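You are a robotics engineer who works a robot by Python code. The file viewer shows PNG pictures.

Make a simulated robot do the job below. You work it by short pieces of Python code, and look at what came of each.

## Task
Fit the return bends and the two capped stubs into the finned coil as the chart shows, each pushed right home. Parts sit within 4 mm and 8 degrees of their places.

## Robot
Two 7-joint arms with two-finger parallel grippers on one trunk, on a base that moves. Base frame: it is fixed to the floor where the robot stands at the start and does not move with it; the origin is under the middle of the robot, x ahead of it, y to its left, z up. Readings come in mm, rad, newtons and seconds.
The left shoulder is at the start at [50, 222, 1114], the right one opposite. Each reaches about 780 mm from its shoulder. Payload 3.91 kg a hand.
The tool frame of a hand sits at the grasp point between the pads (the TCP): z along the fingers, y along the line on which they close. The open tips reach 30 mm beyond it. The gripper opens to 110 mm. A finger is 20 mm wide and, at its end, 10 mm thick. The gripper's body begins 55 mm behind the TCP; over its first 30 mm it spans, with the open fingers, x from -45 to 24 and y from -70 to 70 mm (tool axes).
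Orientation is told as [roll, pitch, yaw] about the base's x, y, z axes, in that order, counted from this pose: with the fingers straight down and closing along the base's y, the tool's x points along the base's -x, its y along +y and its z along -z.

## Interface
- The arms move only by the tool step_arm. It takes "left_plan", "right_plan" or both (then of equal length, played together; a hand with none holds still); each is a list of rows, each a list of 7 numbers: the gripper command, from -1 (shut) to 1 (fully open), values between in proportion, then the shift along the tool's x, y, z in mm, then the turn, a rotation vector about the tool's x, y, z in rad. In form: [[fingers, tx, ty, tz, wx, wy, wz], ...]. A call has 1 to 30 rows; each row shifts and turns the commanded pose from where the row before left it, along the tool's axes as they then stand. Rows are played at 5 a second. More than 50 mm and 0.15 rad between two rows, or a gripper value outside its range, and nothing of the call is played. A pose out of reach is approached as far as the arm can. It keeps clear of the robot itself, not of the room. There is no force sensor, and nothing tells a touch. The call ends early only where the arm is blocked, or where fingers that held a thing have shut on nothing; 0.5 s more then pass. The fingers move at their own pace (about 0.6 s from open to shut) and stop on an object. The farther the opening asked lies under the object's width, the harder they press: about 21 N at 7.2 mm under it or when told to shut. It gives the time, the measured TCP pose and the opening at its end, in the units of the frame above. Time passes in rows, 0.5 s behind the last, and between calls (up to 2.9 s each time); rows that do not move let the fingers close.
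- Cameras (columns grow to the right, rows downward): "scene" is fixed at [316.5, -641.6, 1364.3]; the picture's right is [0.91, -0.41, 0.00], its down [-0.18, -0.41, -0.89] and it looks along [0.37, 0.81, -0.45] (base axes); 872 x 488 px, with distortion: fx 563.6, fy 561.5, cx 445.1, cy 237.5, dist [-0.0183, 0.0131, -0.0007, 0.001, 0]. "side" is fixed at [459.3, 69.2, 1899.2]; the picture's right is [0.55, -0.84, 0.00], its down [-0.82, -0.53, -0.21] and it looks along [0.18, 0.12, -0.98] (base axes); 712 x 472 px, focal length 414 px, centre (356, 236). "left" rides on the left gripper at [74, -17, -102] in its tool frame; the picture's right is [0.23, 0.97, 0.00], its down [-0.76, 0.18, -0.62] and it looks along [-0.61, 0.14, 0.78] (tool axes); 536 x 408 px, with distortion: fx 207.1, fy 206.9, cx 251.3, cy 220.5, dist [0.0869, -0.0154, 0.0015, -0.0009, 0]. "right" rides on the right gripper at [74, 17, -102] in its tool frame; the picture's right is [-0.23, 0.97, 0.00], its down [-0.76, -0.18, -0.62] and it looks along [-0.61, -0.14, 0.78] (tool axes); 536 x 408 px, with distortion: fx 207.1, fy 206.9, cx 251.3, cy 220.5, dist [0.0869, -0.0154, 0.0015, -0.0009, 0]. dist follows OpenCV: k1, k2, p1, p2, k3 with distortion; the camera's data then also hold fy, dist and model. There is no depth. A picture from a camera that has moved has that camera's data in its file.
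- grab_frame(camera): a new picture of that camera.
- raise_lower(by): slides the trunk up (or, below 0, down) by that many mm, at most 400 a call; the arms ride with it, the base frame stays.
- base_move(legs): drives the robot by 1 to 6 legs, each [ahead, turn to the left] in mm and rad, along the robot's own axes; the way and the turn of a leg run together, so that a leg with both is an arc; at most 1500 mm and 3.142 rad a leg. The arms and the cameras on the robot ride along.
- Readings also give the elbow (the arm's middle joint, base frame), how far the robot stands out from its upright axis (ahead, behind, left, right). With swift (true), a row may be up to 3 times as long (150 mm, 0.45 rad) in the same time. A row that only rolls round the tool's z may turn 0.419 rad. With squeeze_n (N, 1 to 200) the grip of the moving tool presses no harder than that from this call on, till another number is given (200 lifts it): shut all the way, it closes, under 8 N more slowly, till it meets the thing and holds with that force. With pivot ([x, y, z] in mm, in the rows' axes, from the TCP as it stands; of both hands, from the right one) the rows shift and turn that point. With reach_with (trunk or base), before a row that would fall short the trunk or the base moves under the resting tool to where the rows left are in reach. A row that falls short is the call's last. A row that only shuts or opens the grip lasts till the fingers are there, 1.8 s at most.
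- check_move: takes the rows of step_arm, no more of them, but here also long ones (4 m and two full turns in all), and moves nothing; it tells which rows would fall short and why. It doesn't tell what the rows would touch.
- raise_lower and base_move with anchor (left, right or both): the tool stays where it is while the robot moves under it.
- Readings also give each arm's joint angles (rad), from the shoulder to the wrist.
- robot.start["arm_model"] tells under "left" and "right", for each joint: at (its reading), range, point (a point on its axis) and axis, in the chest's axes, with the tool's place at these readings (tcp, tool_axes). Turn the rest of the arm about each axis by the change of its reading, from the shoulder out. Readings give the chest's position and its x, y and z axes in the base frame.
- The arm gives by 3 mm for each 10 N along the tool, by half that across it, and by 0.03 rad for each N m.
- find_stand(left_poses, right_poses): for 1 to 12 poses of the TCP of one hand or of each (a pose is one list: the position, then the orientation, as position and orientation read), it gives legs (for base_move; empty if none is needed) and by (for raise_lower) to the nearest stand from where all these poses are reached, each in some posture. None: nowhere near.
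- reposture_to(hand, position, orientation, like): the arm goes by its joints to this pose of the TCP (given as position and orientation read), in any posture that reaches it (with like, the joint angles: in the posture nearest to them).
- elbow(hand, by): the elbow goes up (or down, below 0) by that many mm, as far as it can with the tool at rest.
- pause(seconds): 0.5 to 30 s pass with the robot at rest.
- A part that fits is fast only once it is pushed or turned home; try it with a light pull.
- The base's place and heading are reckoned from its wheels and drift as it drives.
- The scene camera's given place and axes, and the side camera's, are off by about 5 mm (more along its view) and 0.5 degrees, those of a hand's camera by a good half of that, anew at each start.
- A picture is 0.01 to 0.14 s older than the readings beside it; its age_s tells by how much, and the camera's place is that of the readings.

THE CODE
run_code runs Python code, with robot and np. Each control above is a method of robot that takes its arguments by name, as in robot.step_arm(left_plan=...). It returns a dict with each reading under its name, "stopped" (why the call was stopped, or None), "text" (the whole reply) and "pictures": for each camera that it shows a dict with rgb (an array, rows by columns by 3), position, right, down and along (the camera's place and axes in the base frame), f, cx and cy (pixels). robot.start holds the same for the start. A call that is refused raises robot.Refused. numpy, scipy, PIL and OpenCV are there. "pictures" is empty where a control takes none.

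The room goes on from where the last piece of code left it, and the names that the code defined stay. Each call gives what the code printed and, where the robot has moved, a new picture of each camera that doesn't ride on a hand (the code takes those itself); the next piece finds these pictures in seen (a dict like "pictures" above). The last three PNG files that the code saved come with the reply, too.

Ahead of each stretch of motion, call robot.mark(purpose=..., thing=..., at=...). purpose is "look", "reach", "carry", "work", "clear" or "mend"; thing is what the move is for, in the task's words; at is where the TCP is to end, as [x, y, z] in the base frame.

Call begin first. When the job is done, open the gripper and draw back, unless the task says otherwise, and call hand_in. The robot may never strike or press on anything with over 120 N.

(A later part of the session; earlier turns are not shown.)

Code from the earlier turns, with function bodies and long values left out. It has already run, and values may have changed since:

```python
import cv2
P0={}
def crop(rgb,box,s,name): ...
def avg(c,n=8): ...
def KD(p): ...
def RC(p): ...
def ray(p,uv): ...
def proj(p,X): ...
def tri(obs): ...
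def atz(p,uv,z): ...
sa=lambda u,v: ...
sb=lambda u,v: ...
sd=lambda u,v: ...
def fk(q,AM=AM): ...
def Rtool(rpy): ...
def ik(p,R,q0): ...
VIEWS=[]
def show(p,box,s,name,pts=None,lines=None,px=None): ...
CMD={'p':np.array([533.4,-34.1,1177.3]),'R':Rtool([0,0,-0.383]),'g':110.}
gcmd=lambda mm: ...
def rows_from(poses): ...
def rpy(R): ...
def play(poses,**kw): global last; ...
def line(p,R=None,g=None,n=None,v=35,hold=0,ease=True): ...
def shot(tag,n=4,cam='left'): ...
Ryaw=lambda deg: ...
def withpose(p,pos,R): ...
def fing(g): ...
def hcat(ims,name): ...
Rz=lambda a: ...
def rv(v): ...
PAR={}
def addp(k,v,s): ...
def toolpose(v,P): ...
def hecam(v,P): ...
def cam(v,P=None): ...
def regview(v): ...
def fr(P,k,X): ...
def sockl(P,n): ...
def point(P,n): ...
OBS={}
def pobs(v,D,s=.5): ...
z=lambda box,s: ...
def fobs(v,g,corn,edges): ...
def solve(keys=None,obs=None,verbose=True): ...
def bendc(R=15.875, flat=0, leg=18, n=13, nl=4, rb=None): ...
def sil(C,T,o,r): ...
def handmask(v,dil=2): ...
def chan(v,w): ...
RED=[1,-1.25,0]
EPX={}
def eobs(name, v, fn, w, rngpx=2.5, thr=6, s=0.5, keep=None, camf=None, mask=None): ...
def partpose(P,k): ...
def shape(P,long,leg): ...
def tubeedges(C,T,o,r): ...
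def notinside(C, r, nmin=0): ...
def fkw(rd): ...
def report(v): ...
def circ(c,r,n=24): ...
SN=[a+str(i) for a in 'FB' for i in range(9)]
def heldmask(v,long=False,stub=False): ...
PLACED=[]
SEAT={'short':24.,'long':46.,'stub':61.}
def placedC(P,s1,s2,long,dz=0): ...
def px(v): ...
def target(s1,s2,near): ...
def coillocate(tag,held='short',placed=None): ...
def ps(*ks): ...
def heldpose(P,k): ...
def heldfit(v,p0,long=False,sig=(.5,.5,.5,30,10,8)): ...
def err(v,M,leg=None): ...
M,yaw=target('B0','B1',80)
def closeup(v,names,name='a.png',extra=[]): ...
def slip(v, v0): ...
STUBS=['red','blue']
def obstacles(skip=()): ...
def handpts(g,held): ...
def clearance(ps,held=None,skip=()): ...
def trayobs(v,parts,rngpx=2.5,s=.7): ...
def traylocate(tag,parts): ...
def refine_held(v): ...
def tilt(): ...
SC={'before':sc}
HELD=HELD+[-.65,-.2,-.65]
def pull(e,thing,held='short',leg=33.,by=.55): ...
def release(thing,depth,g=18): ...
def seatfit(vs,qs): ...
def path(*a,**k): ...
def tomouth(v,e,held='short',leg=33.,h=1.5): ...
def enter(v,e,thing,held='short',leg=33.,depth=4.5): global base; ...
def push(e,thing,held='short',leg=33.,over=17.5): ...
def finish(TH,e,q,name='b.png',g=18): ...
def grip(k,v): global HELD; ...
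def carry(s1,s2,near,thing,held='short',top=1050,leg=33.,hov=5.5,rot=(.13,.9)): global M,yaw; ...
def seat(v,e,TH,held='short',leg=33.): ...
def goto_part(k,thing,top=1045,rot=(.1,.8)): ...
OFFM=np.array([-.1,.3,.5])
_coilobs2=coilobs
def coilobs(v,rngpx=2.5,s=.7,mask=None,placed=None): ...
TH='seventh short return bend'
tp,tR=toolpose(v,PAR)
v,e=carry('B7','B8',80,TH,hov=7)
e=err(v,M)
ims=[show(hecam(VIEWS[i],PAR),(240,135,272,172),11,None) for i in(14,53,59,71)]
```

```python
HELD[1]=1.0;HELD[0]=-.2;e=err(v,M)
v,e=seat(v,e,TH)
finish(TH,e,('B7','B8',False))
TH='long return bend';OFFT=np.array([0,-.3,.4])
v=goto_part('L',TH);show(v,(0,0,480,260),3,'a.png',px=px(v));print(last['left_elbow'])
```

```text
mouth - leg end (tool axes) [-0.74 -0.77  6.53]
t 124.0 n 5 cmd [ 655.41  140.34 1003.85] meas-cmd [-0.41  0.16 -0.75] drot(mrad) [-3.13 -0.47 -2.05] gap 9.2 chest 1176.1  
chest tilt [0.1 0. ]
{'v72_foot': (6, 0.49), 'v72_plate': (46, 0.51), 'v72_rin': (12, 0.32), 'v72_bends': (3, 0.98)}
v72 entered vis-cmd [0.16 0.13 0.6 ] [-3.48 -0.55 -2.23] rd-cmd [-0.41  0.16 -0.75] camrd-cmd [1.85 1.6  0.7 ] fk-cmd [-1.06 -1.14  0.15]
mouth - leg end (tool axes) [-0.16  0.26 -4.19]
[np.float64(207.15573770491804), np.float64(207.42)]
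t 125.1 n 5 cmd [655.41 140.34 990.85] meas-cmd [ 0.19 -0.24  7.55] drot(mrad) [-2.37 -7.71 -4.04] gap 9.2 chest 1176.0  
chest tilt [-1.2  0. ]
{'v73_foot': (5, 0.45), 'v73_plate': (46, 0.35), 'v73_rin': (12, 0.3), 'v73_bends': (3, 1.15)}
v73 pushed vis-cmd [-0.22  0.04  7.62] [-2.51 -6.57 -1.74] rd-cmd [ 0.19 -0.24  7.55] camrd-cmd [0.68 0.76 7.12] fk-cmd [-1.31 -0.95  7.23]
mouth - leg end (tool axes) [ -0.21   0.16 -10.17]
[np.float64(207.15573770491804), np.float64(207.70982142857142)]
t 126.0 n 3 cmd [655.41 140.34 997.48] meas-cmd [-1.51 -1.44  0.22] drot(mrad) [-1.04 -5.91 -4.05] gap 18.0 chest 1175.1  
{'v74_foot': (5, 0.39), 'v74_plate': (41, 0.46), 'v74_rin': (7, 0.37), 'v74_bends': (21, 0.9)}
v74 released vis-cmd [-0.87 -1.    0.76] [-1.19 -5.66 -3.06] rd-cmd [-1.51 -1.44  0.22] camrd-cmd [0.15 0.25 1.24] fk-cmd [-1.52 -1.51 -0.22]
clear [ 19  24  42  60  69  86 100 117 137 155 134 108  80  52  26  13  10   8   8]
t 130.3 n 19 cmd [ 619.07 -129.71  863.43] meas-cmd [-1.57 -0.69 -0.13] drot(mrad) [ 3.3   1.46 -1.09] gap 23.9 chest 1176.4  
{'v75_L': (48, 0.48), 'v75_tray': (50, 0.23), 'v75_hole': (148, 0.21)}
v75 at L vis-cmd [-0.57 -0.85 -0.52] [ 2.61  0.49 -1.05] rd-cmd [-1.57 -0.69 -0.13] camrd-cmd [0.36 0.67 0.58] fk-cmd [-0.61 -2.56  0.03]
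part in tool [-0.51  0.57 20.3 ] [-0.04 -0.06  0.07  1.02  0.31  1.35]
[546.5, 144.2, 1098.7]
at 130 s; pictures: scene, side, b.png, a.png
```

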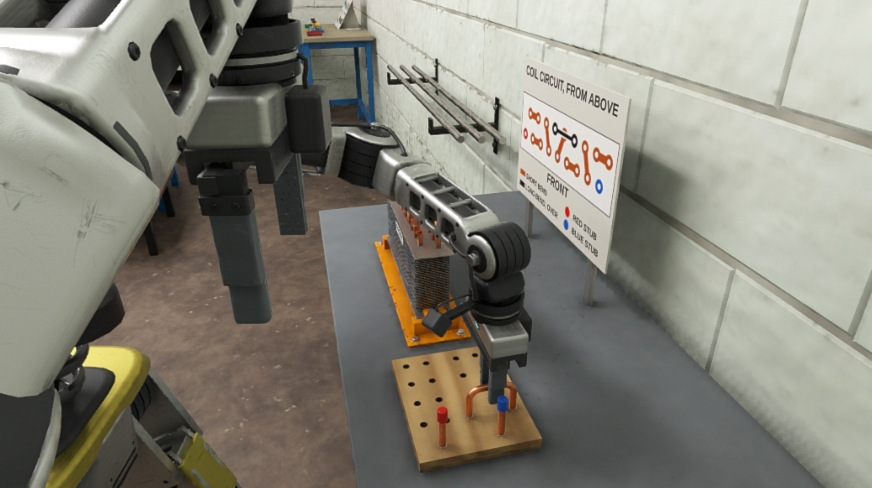

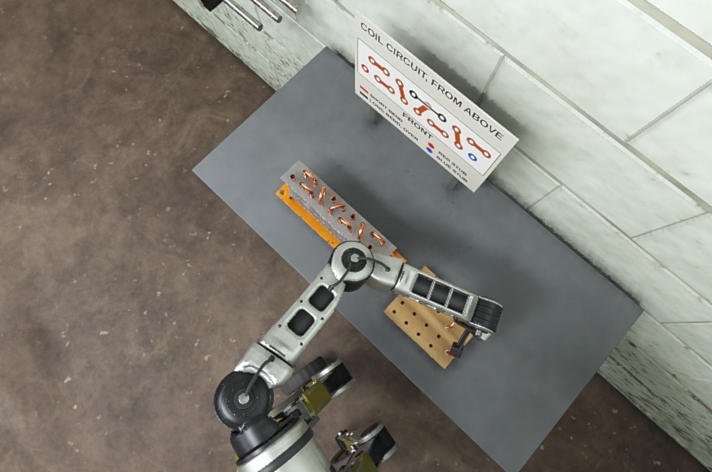

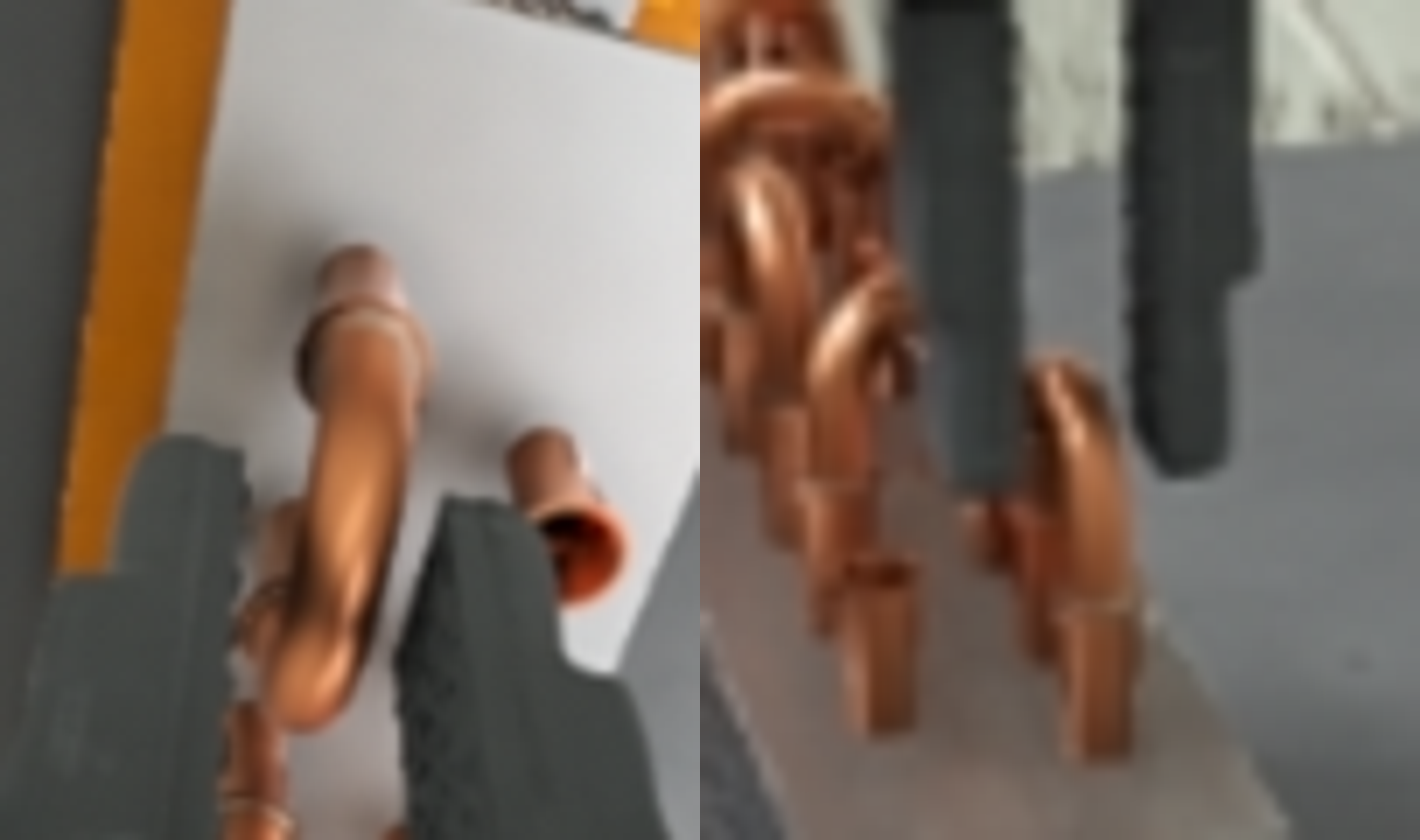

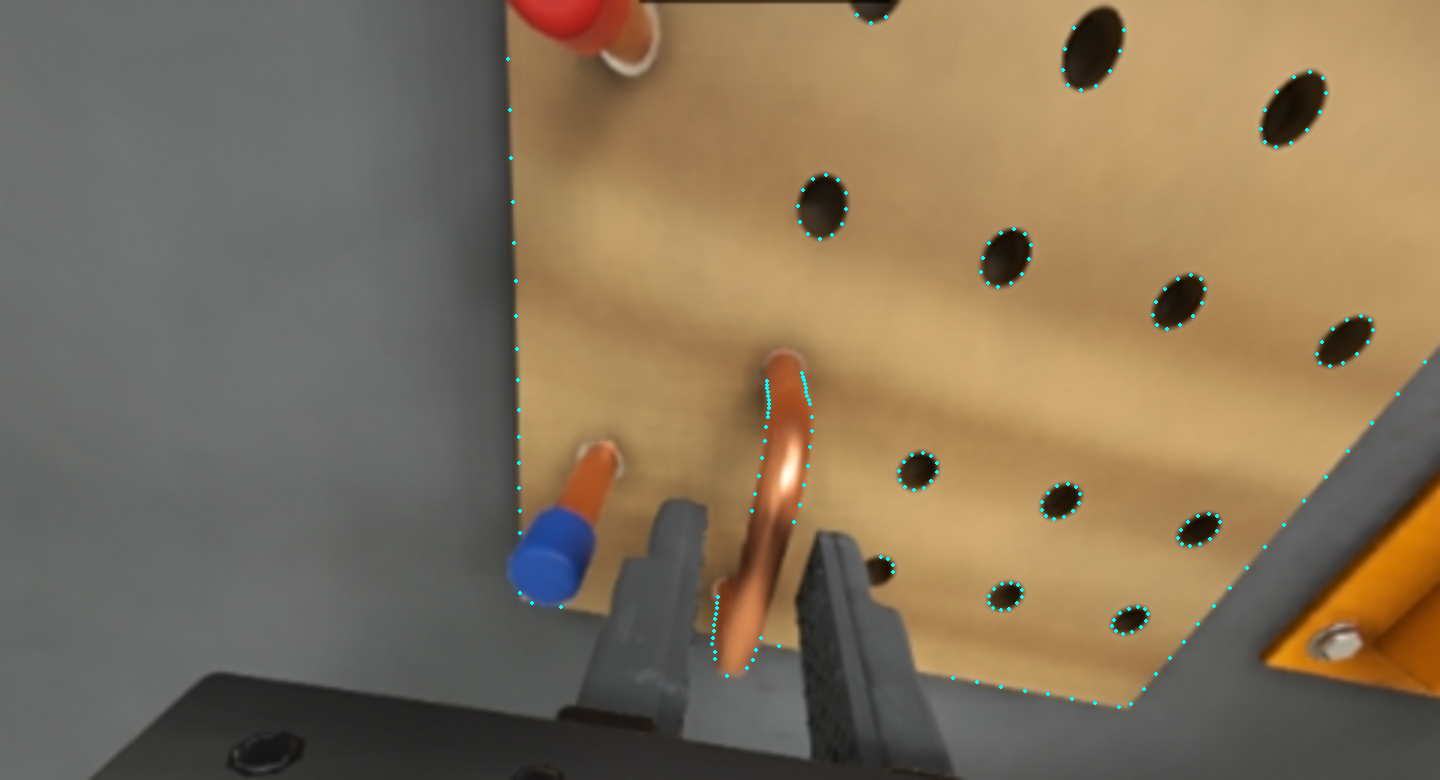

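```python
LL=33+PAR['crown'][1]-PAR['crown'][0]
vg=grip('L',v)
v,e=carry('B3','B5',80,TH,held='long',top=1088,leg=LL,hov=6,rot=(.15,.78))
closeup(v,['B3','B5']);show(cam(v),(130,0,400,260),4,'b.png',px=px(v))
hp,hR=heldfit(v,HELD,long=True,sig=(.5,.3,.5,30,8,5));print('leg ends',[hp+hR@[x,0,-LL] for x in(31.73,-31.73)])
hcat([show(hecam(w,PAR),(243,105,279,141),12,None,lines=[circ(HELD+[31.73,0,zz],r_) for zz,r_ in((LL-10,5.8),(LL,4.5))] if o else None) for w,o in((vg,1),(v,1),(v,0))],'c.png')
```

```text
t 131.3 n 2 cmd [ 619.49 -129.38  864.14] meas-cmd [-0.39 -1.82 -0.54] drot(mrad) [ 3.3   1.46 -1.09] gap 8.0 chest 1176.4  
v76 grip L vis-cmd [-0.7  -0.64 -0.11] [ 2.35  0.83 -0.92] rd-cmd [-0.39 -1.82 -0.54] camrd-cmd [-0.14  0.75  1.19] fk-cmd [-0.78 -1.53  0.32]
held [-0.33 -0.02 21.42]
clear [ 17  20  31  49  62  87 116 142 138 111  83  53  33  29  31  27  24  19  20  20  20]
every row is in reach
t 135.8 n 21 cmd [ 673.53  249.65 1035.74] meas-cmd [-0.63  0.95  1.46] drot(mrad) [ 2.1  -5.44 -1.06] gap 8.0 chest 1176.2  
{'v77_foot': (2, 0.17), 'v77_plate': (48, 0.3), 'v77_bends': (24, 0.41), 'v77_rin': (1, 0.74)}
v77 hover B3 vis-cmd [-1.06  1.23  2.6 ] [ 1.54 -2.24  0.92] rd-cmd [-0.63  0.95  1.46] camrd-cmd [-0.95  2.53  1.82] fk-cmd [-1.19 -0.12  1.27]
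mouth - leg end (tool axes) [ 0.91 -0.94  8.1 ]
hv77 [-0.2   0.12 21.43 15.78  0.45  0.39] +- [0.41 0.17 0.49 9.14 7.72 4.65]
{'Hv77': (30, 0.65)}
leg ends [array([31.56, -0.74, 76.48]), array([-31.9 ,  -0.76,  76.5 ])]
at 136 s; pictures: scene, side, a.png, b.png, c.png
```

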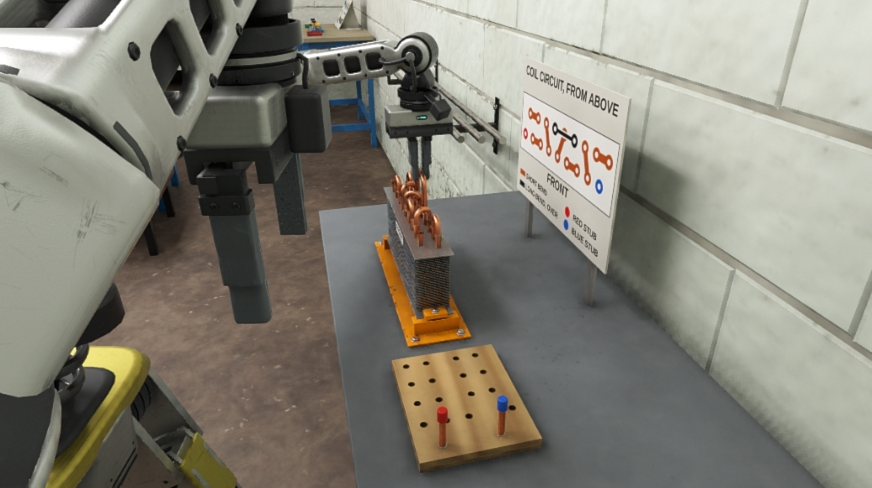

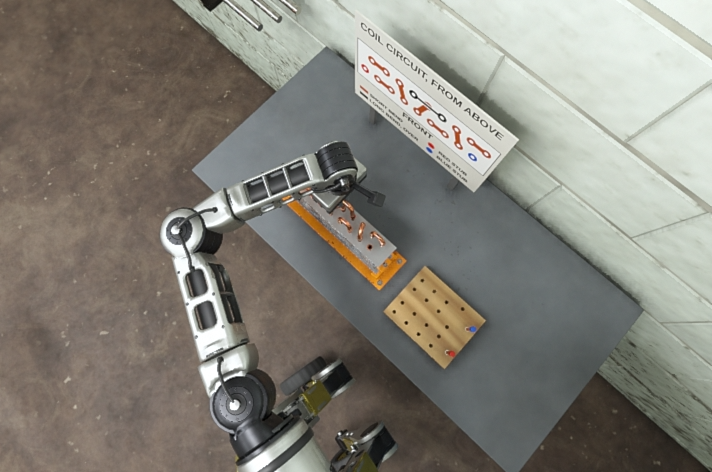

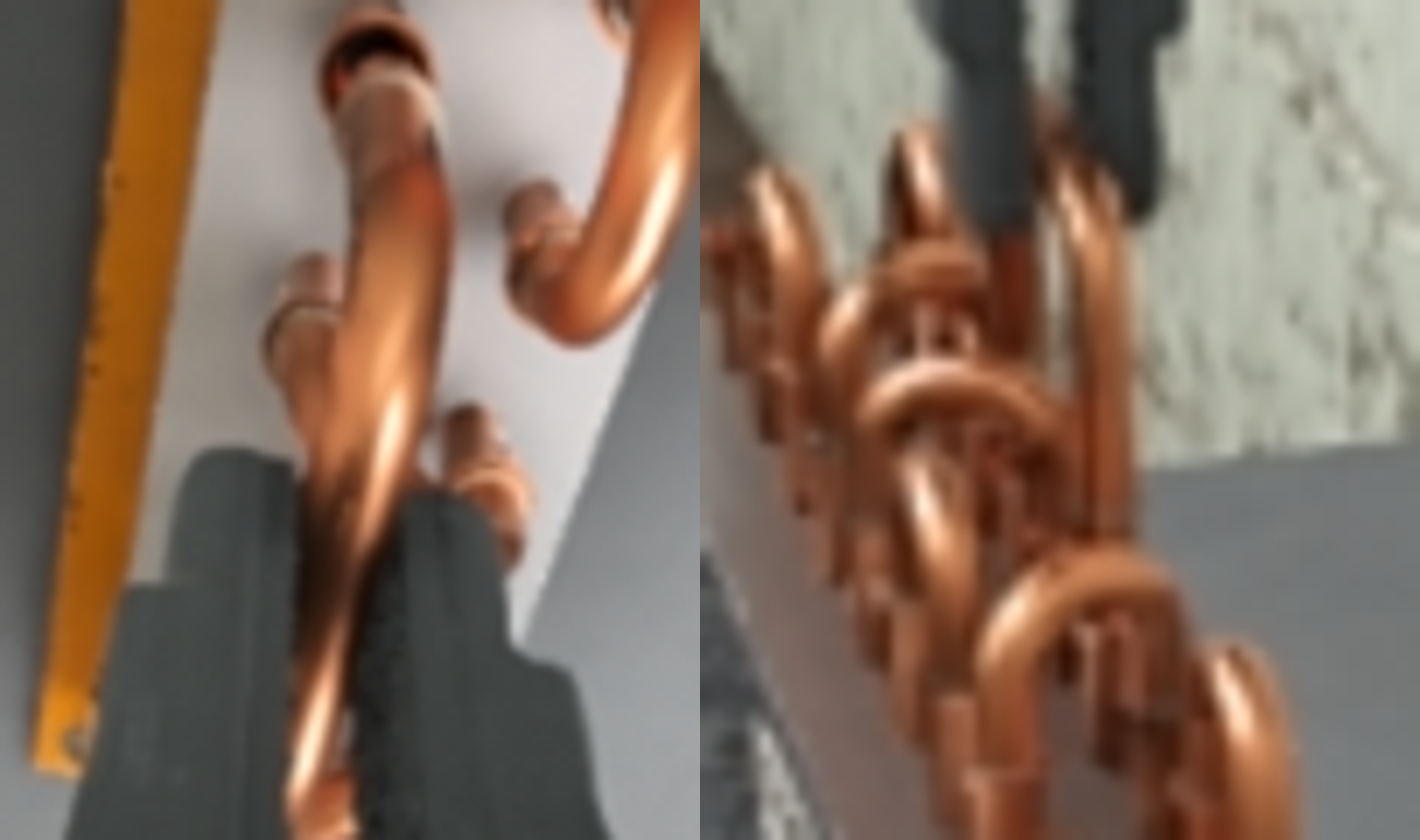

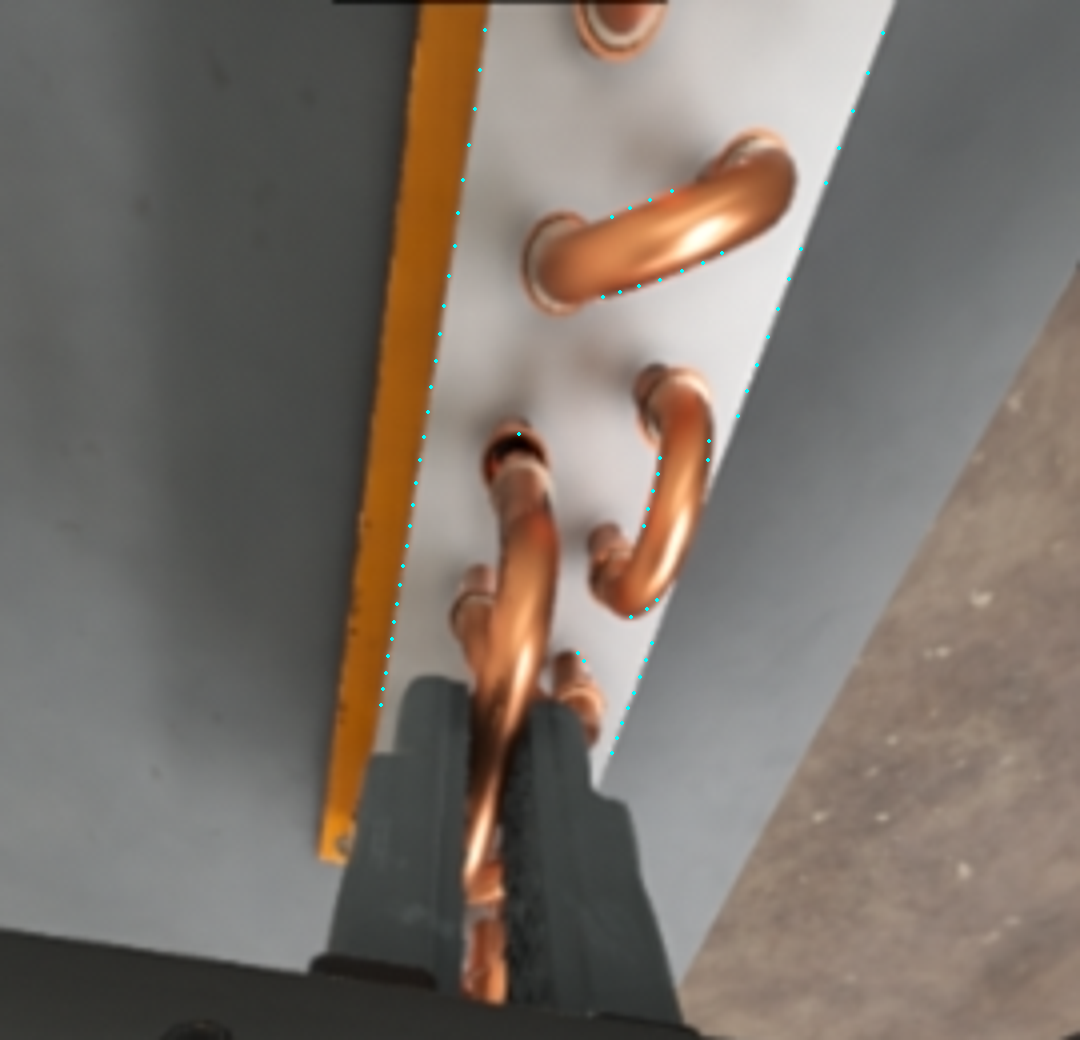

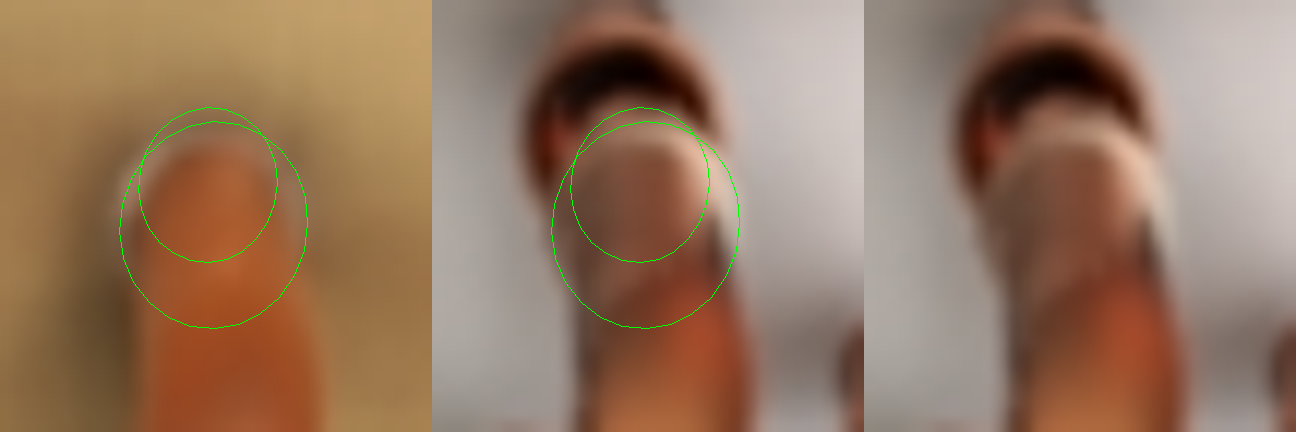

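```python
HELD[:2]=[-.05,-.3];e=err(v,M,LL)
show(cam(v),(243,98,279,134),12,'c.png',lines=[circ(point(PAR,'B5'),5.9)])
v,e=seat(v,e,TH,'long',LL)
closeup(v,['B3','B5'])
# measure the stubs in the tray from the pictures taken on the way
addp('stub',[61,7.2,16],[2,1,3])
for k,x in(('red',-47.6),('blue',32.5)): addp('s'+k,[x,-84.2,0,0],[1,1,40,40])
def stubaxis(P,k):
    d=P['s'+k];return fr(P,'tray',[d[0],d[1],0]),Rz(P['tray'][3]/1000)@np.array([d[2]/1000,d[3]/1000,1])
def stubobs(w,k,camf=None,axis=None,mask=None):
    axis=axis or (lambda P:stubaxis(P,k));nm=[]
    def f1(P,o):
        b,a=axis(P);h=np.linspace(7,30,9);return tubeedges(b+h[:,None]*a,np.tile(a,(9,1)),o,P['tube'][0])
    def f2(P,o):
        b,a=axis(P);H,r,_=P['stub'];h=H-np.linspace(2.5,12,5);X,Xt,Xo=tubeedges(b+h[:,None]*a,np.tile(a,(5,1)),o,r)
        top=b+H*a;th=np.arctan2(*(top-o)[1::-1])+np.radians(np.linspace(-70,70,9));N=np.c_[np.cos(th),np.sin(th),0*th];T=np.c_[-np.sin(th),np.cos(th),0*th];Y=top+N*(r-.3)
        return np.r_[X,Y],np.r_[Xt,Y+T*.1],np.r_[Xo,Y+N*.1]
    for nn,f,ch in(('t',f1,RED),('c',f2,[1,-1.3,0] if k=='red' else [-1,0,1])):
        name='ST%s%s%s'%(w['id'],k,nn)
        if eobs(name,w,f,ch,3,thr=10,camf=camf,mask=mask): nm.append(name)
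    return nm
SV=[w for w in VIEWS if w['tag'].startswith(('at','in1','hover1'))]+[P0['scene']]
for it in range(3):
    nm=sum([stubobs(w,k) for w in SV for k in STUBS],[]);solve(['stub','sred','sblue'],nm,verbose=it==2)
hcat([show(VIEWS[51],(40,130,160,215),5,None,px=np.vstack([EPX[k] for k in EPX if k.startswith('STv51')])),show(VIEWS[63],(40,130,160,215),5,None,px=np.vstack([EPX[k] for k in EPX if k.startswith('STv63')]))],'b.png')
```

```text
mouth - leg end (tool axes) [ 0.63 -0.54  8.1 ]
t 137.1 n 5 cmd [ 673.45  249.46 1024.29] meas-cmd [-1.15 -1.06 -0.29] drot(mrad) [ 3.9  -6.77 -1.06] gap 8.0 chest 1176.2  
chest tilt [0.2 0.1]
{'v78_foot': (7, 0.4), 'v78_plate': (45, 0.33), 'v78_bends': (18, 0.48)}
v78 entered vis-cmd [-0.72  0.12  2.1 ] [ 3.3  -5.51  0.32] rd-cmd [-1.15 -1.06 -0.29] camrd-cmd [-1.49  0.98  2.06] fk-cmd [-0.61 -1.21  1.22]
mouth - leg end (tool axes) [-0.46  0.13 -3.84]
[np.float64(205.4591836734694), np.float64(219.77083333333334)]
t 138.1 n 5 cmd [ 673.45  249.46 1011.29] meas-cmd [ 1.25 -0.26  9.21] drot(mrad) [ 0.43 -9.21 -1.06] gap 8.2 chest 1175.3  
chest tilt [-1.4 -0.2]
{'v79_foot': (7, 0.31), 'v79_plate': (42, 0.35), 'v79_bends': (21, 0.51)}
v79 pushed vis-cmd [0.12 0.35 9.59] [-1.21 -6.92  0.36] rd-cmd [ 1.25 -0.26  9.21] camrd-cmd [-0.55  1.22  8.81] fk-cmd [0.64 0.79 7.44]
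mouth - leg end (tool axes) [-0.39  1.03 -9.35]
[np.float64(205.4591836734694), np.float64(219.81)]
stub [61.32  6.6  16.  ] +- [0.08 0.03 3.  ]
sred [-47.69 -84.09   0.52  -1.3 ] +- [0.07 0.1  1.75 2.1 ]
sblue [ 32.67 -84.29  -3.32  -0.32] +- [0.12 0.13 2.72 2.66]
{'STv1redt': (18, 0.37), 'STv1redc': (19, 0.45), 'STv1bluet': (18, 0.36), 'STv1bluec': (19, 0.32), 'STv2redt': (2, 0.12), 'STv2bluet': (10, 0.3), 'STv2bluec': (1, 0.21), 'STv3bluet': (3, 0.27), 'STv39bluet': (18, 0.34), 'STv51bluet': (18, 0.21), 'STv51bluec': (19, 0.27), 'STv57redt': (18, 0.2), 'STv63redt': (18, 0.44), 'STv63redc': (19, 0.35), 'STv69redt': (18, 0.67), 'STv69redc': (19, 0.28), 'STv75redt': (5, 0.26), 'STv75redc': (5, 0.84), 'STv75bluet': (18, 0.5), 'STv75bluec': (19, 0.35), 'STsceneredt': (18, 0.24), 'STsceneredc': (19, 1.19), 'STscenebluet': (18, 0.43), 'STscenebluec': (19, 0.38)}
at 138 s; pictures: scene, side, c.png, a.png, b.png
```

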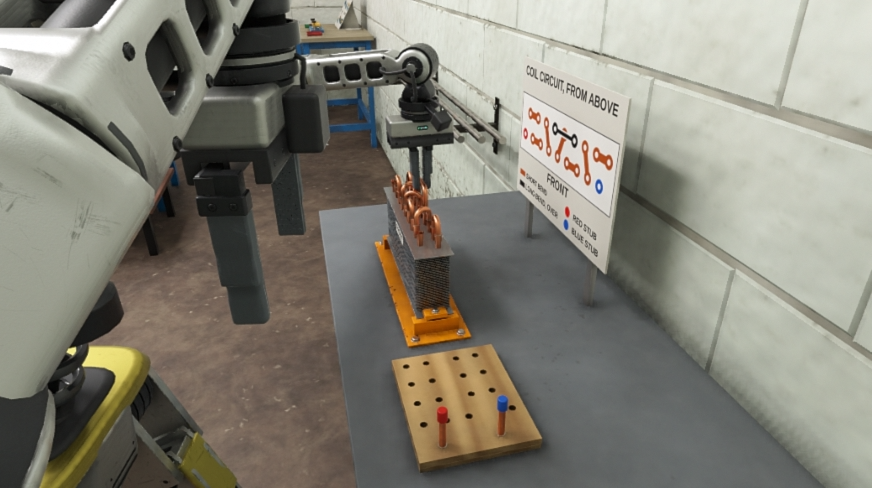

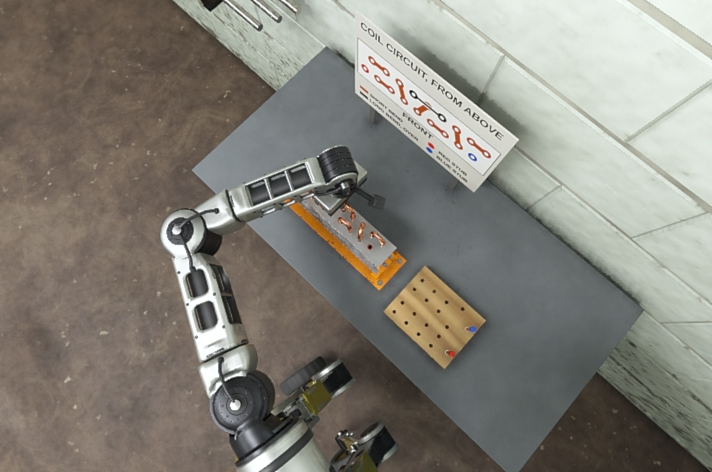

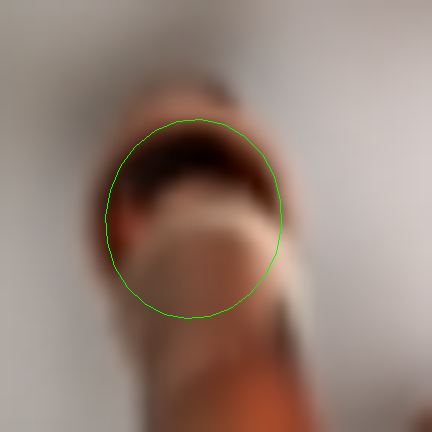

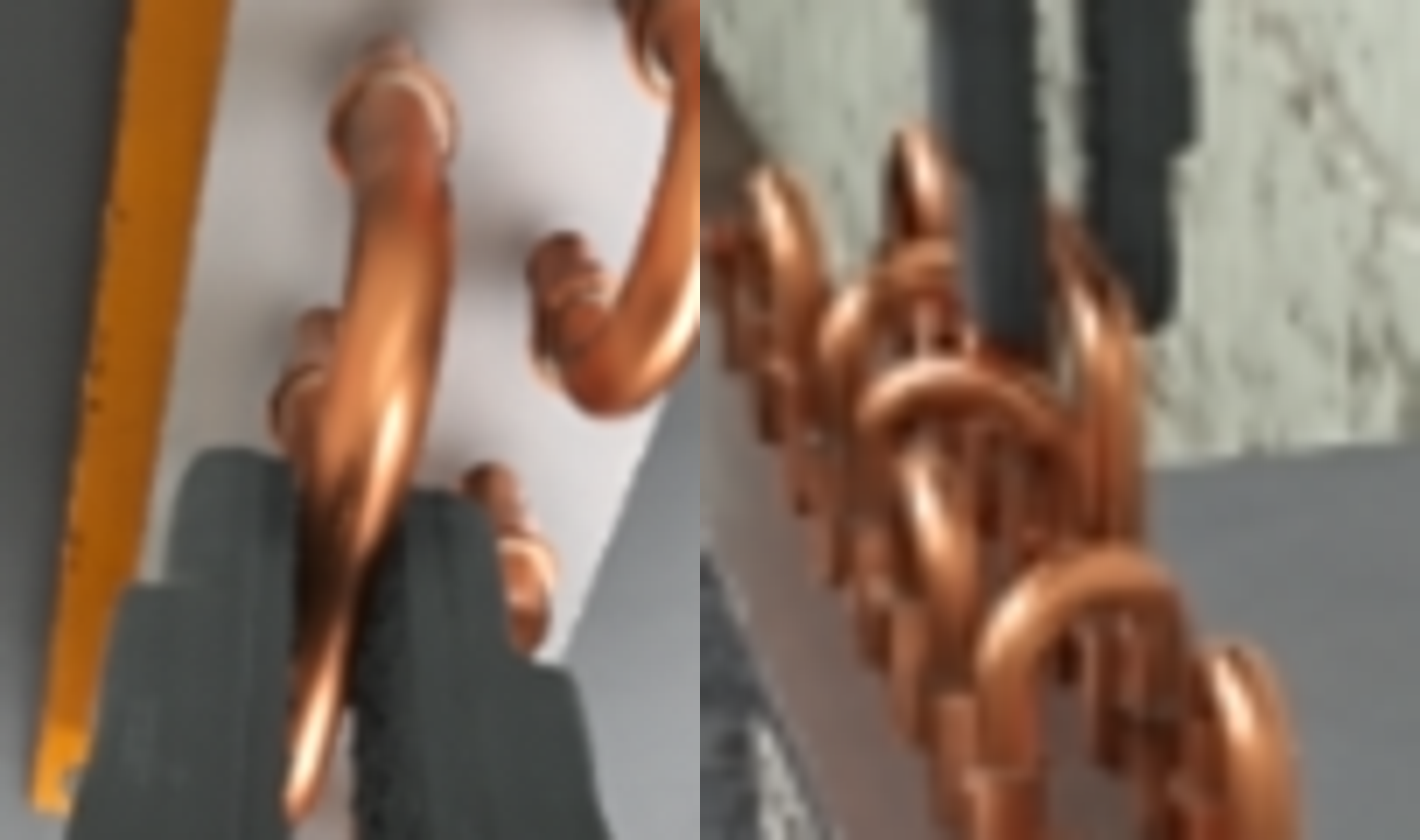

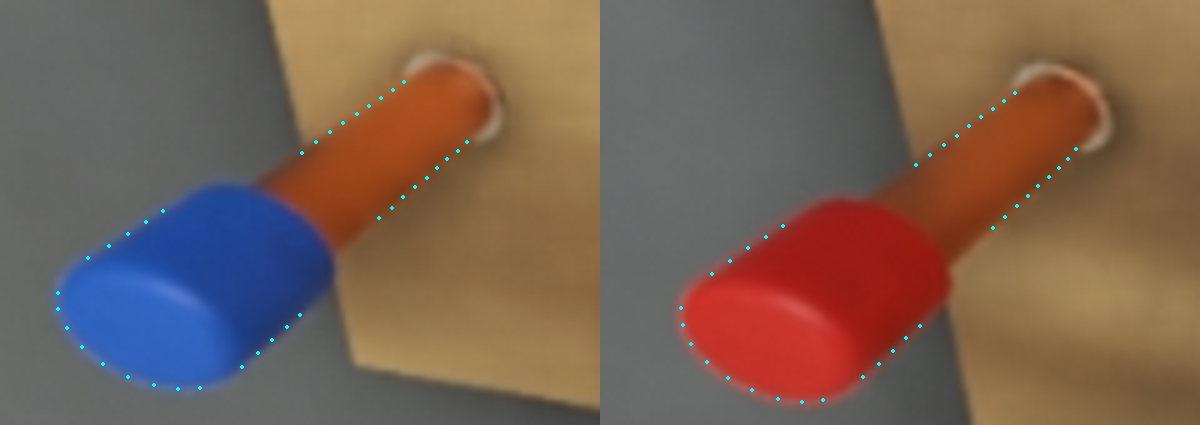

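```python
finish(TH,e+[0,0,.3],('B3','B5',True))
STUBEND=83;SL=PAR['stub'][0]+33-PAR['crown'][0];SEAT['stub']=SL-10
def stubtop(k): b,a=stubaxis(PAR,k);return b+a*PAR['stub'][0]
def stubmask(w):
    m=handmask(w);c=cam(w)
    for k in STUBS:
        b,a=stubaxis(PAR,k)
        for h in np.linspace(0,61,14):
            X=b+a*h;zc=((X-c['position'])@RC(c))[2];D=np.linalg.norm(X-c['position'])
            if zc>.5*D: cv2.circle(m,tuple(np.round(proj(c,X)).astype(int)),int(207*8*D/zc**2+2),1,-1)
    return m
def goto_stub(k,thing,via,rot=(.12,.8)):
    goal=stubtop(k)+[0,0,12.5]-OFFT;c=CMD['p']
    ps=path(via(c,goal)+[goal+[0,0,60],goal],Ryaw(-9.85),g=28,rot=rot,gfrom=.3)
    ps=ps[:-1]+[((ps[-2][0]+3*ps[-1][0])/4,)+ps[-1][1:],ps[-1]]
    cl=clearance(ps);assert cl.min()>1.5
    robot.mark(purpose='reach',thing=thing,at=list(map(float,goal)))
    r=play(ps);assert not r['stopped']
    v=traylocate('at '+k,[]);tp,tR=toolpose(v,PAR);print('top in tool',tR.T@(stubtop(k)-tp));return v
TH='red stub';OFFT=np.array([-.3,-.7,.2])
v=goto_stub('red',TH,lambda c,g:[[c[0],c[1],1064],[c[0]*.75+g[0]*.25,c[1]*.75+g[1]*.25,1064],[g[0]+5,g[1]+20,1025]])
show(cam(v),(100,60,480,260),3,'a.png',px=px(v),lines=[circ(stubtop('red'),6.6)])
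```

```text
t 139.2 n 3 cmd [ 673.45  249.46 1018.45] meas-cmd [-0.55 -0.96  1.05] drot(mrad) [-0.51 -2.96  1.95] gap 18.3 chest 1176.2  
{'v80_foot': (7, 0.51), 'v80_plate': (37, 0.33), 'v80_bends': (47, 0.65)}
v80 released vis-cmd [-0.78 -0.03  1.9 ] [-1.58 -2.79  1.67] rd-cmd [-0.55 -0.96  1.05] camrd-cmd [-0.96  0.97  3.23] fk-cmd [-1.73  0.33  0.93]
clear [  5   7  22  38  50  49  60  77 100 116 138 146 125 103  71  37  10   6   6   6]
t 143.5 n 20 cmd [ 533.25 -157.06  870.2 ] meas-cmd [ 0.55 -0.94  0.9 ] drot(mrad) [-3.43  3.64 -1.08] gap 28.4 chest 1175.5  
{'v81_tray': (50, 0.15), 'v81_hole': (130, 0.19)}
v81 at red vis-cmd [ 1.84 -0.44  0.35] [-4.31  3.74 -0.25] rd-cmd [ 0.55 -0.94  0.9 ] camrd-cmd [ 0.92 -1.08  1.81] fk-cmd [ 0.79 -0.7   0.76]
top in tool [ 2.02 -0.57 12.66]
at 144 s; pictures: scene, side, b.png, a.png
```

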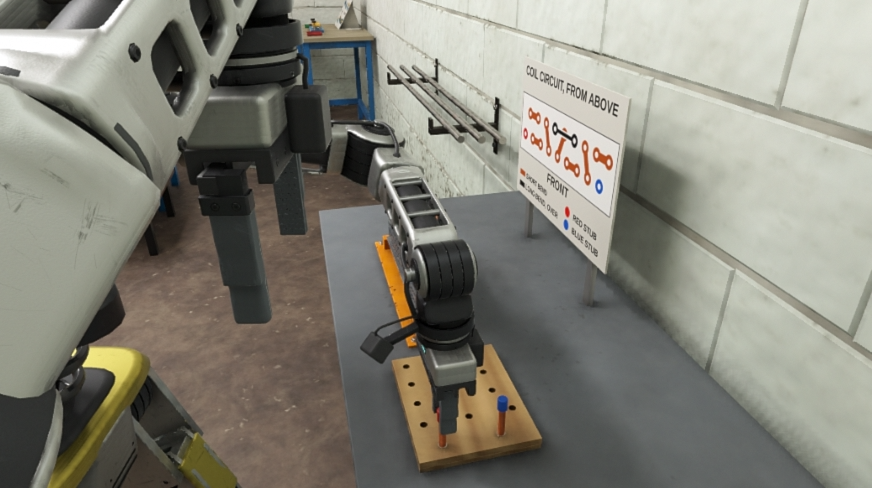

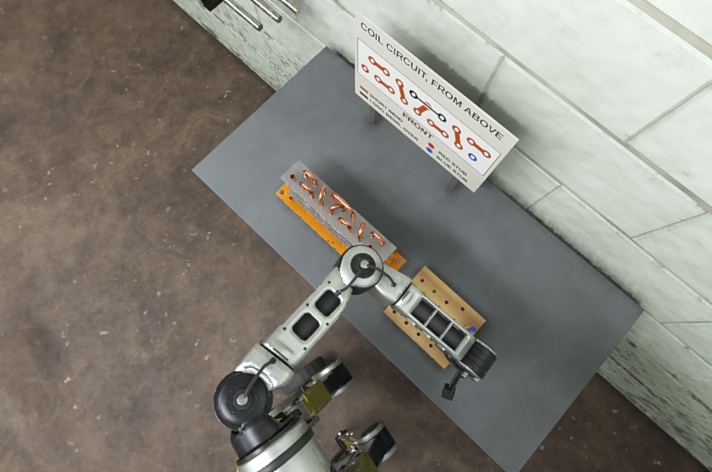

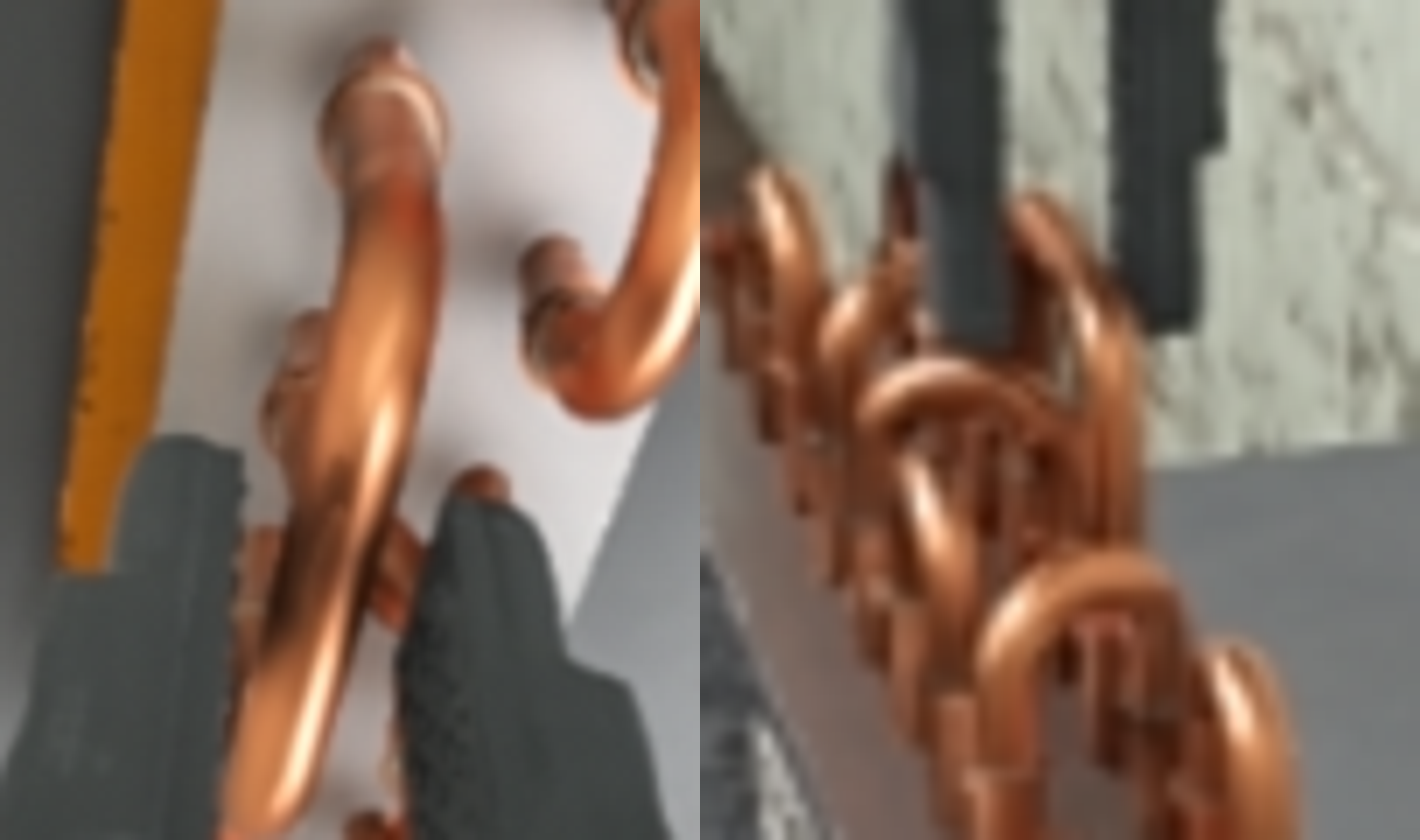

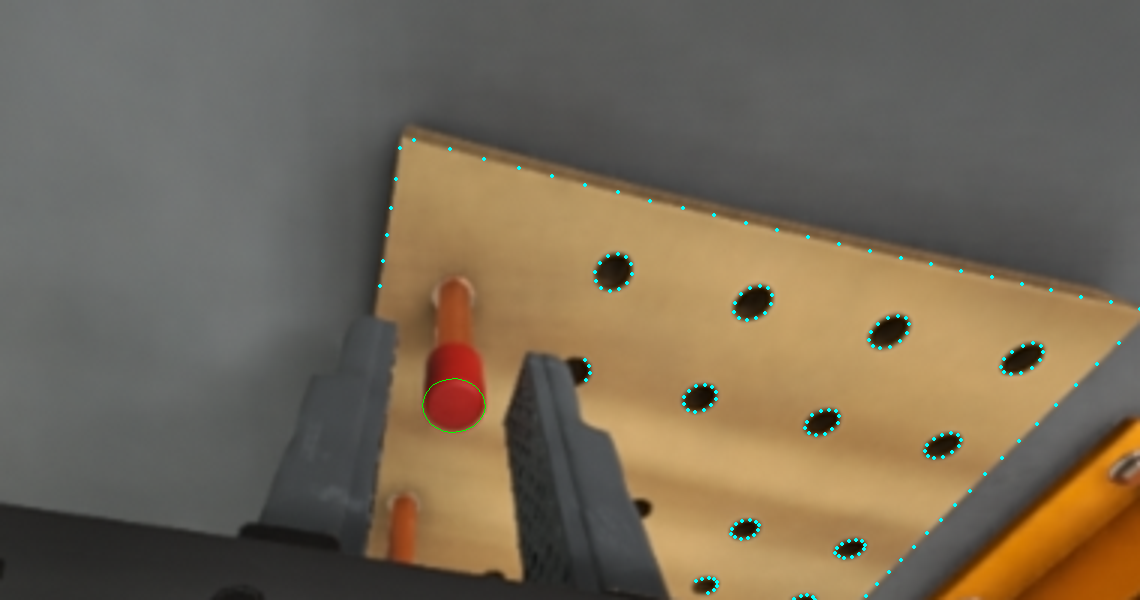

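```python
def grip_stub(k,v):
    global HELD
    tp,tR=toolpose(v,PAR);tgt=CMD['p']+(stubtop(k)-(tp+tR@[0,0,12.5]))*.7
    r=play([(tgt,CMD['R'],16),(tgt,CMD['R'],0)])
    w=traylocate('grip '+k,[]);STUBS.remove(k);tp,tR=toolpose(w,PAR);b,a=stubaxis(PAR,k)
    h=tR.T@(stubtop(k)-tp);hb=tR.T@(b-[0,0,9.1]-tp);print('top',h,'end',hb);HELD=hb-[0,0,SL];assert 11<r['left_finger_gap']<14.5
    return w
def carry_stub(s1,yw,thing,via,hov=6):
    global M
    M=point(PAR,s1);R=Ryaw(yw);goal=M-R@(HELD+[0,0,SL])+[0,0,hov]-OFFM;c=CMD['p']
    ps=path([c+[0,0,70]]+via(c,goal)+[goal],R,rot=(.15,.85))
    ps=ps[:-1]+[((ps[-2][0]+3*ps[-1][0])/4,R,0),ps[-1]]
    cl=clearance(ps,'stub',skip=(s1,));assert cl.min()>10
    t=robot.check_move(left_plan=rows_from(ps))['text'];print(t[:300]);assert 'every row' in t
    robot.mark(purpose='carry',thing=thing,at=list(map(float,goal-[0,0,hov])))
    r=play(ps);assert not r['stopped']
    v=coillocate('hover '+s1,'stub');return v,err(v,M,SL)
def stubview(vg,v,s1,name='c.png'):
    L=[circ(HELD+[0,0,zz],r_) for zz,r_ in((SL-10,5.8),(SL,4.5))];box=(234,138,268,184)
    hcat([show(hecam(vg,PAR),box,11,None,lines=L),show(hecam(v,PAR),box,11,None,lines=L),show(cam(v),box,11,None,lines=[circ(point(PAR,s1),7.1)]),show(v,box,11,None)],name)
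vg=grip_stub('red',v)
v,e=carry_stub('F0',50,TH,lambda c,g:[[c[0],c[1]+15,1050],[610,250,1082],[g[0]-3,g[1],1080]])
closeup(v,['F0']);show(cam(v),(60,0,400,260),4,'b.png',px=px(v));stubview(vg,v,'F0')
```

```text
t 144.0 n 2 cmd [ 531.79 -157.2   870.09] meas-cmd [1.11 0.   1.21] drot(mrad) [-3.77  1.67 -0.08] gap 12.2 chest 1175.6  
{'v82_tray': (51, 0.16), 'v82_hole': (150, 0.19)}
v82 grip red vis-cmd [ 1.81 -0.04  0.44] [-3.86  1.77  1.39] rd-cmd [1.11 0.   1.21] camrd-cmd [1.88 0.62 1.06] fk-cmd [ 1.2  -0.18  1.31]
top [ 0.53 -0.56 12.64] end [ 0.49 -0.19 83.06]
clear [ 63  64  68  76 100 126 153 130  96  70  63  47  37  30  33  30  19  15  20  22  22]
every row is in reach
t 148.5 n 21 cmd [ 670.99  395.87 1042.3 ] meas-cmd [-1.19  0.33 -1.2 ] drot(mrad) [ 0.64  0.77 -2.66] gap 12.4 chest 1176.9  
{'v83_plate': (46, 0.44), 'v83_bends': (36, 0.33)}
v83 hover F0 vis-cmd [-0.98  1.22 -1.21] [-0.1  -0.49 -2.99] rd-cmd [-1.19  0.33 -1.2 ] camrd-cmd [ 0.41  0.96 -0.42] fk-cmd [ 0.17  1.25 -2.28]
mouth - leg end (tool axes) [ 0.15 -1.23  4.29]
at 149 s; pictures: scene, side, a.png, b.png, c.png
```

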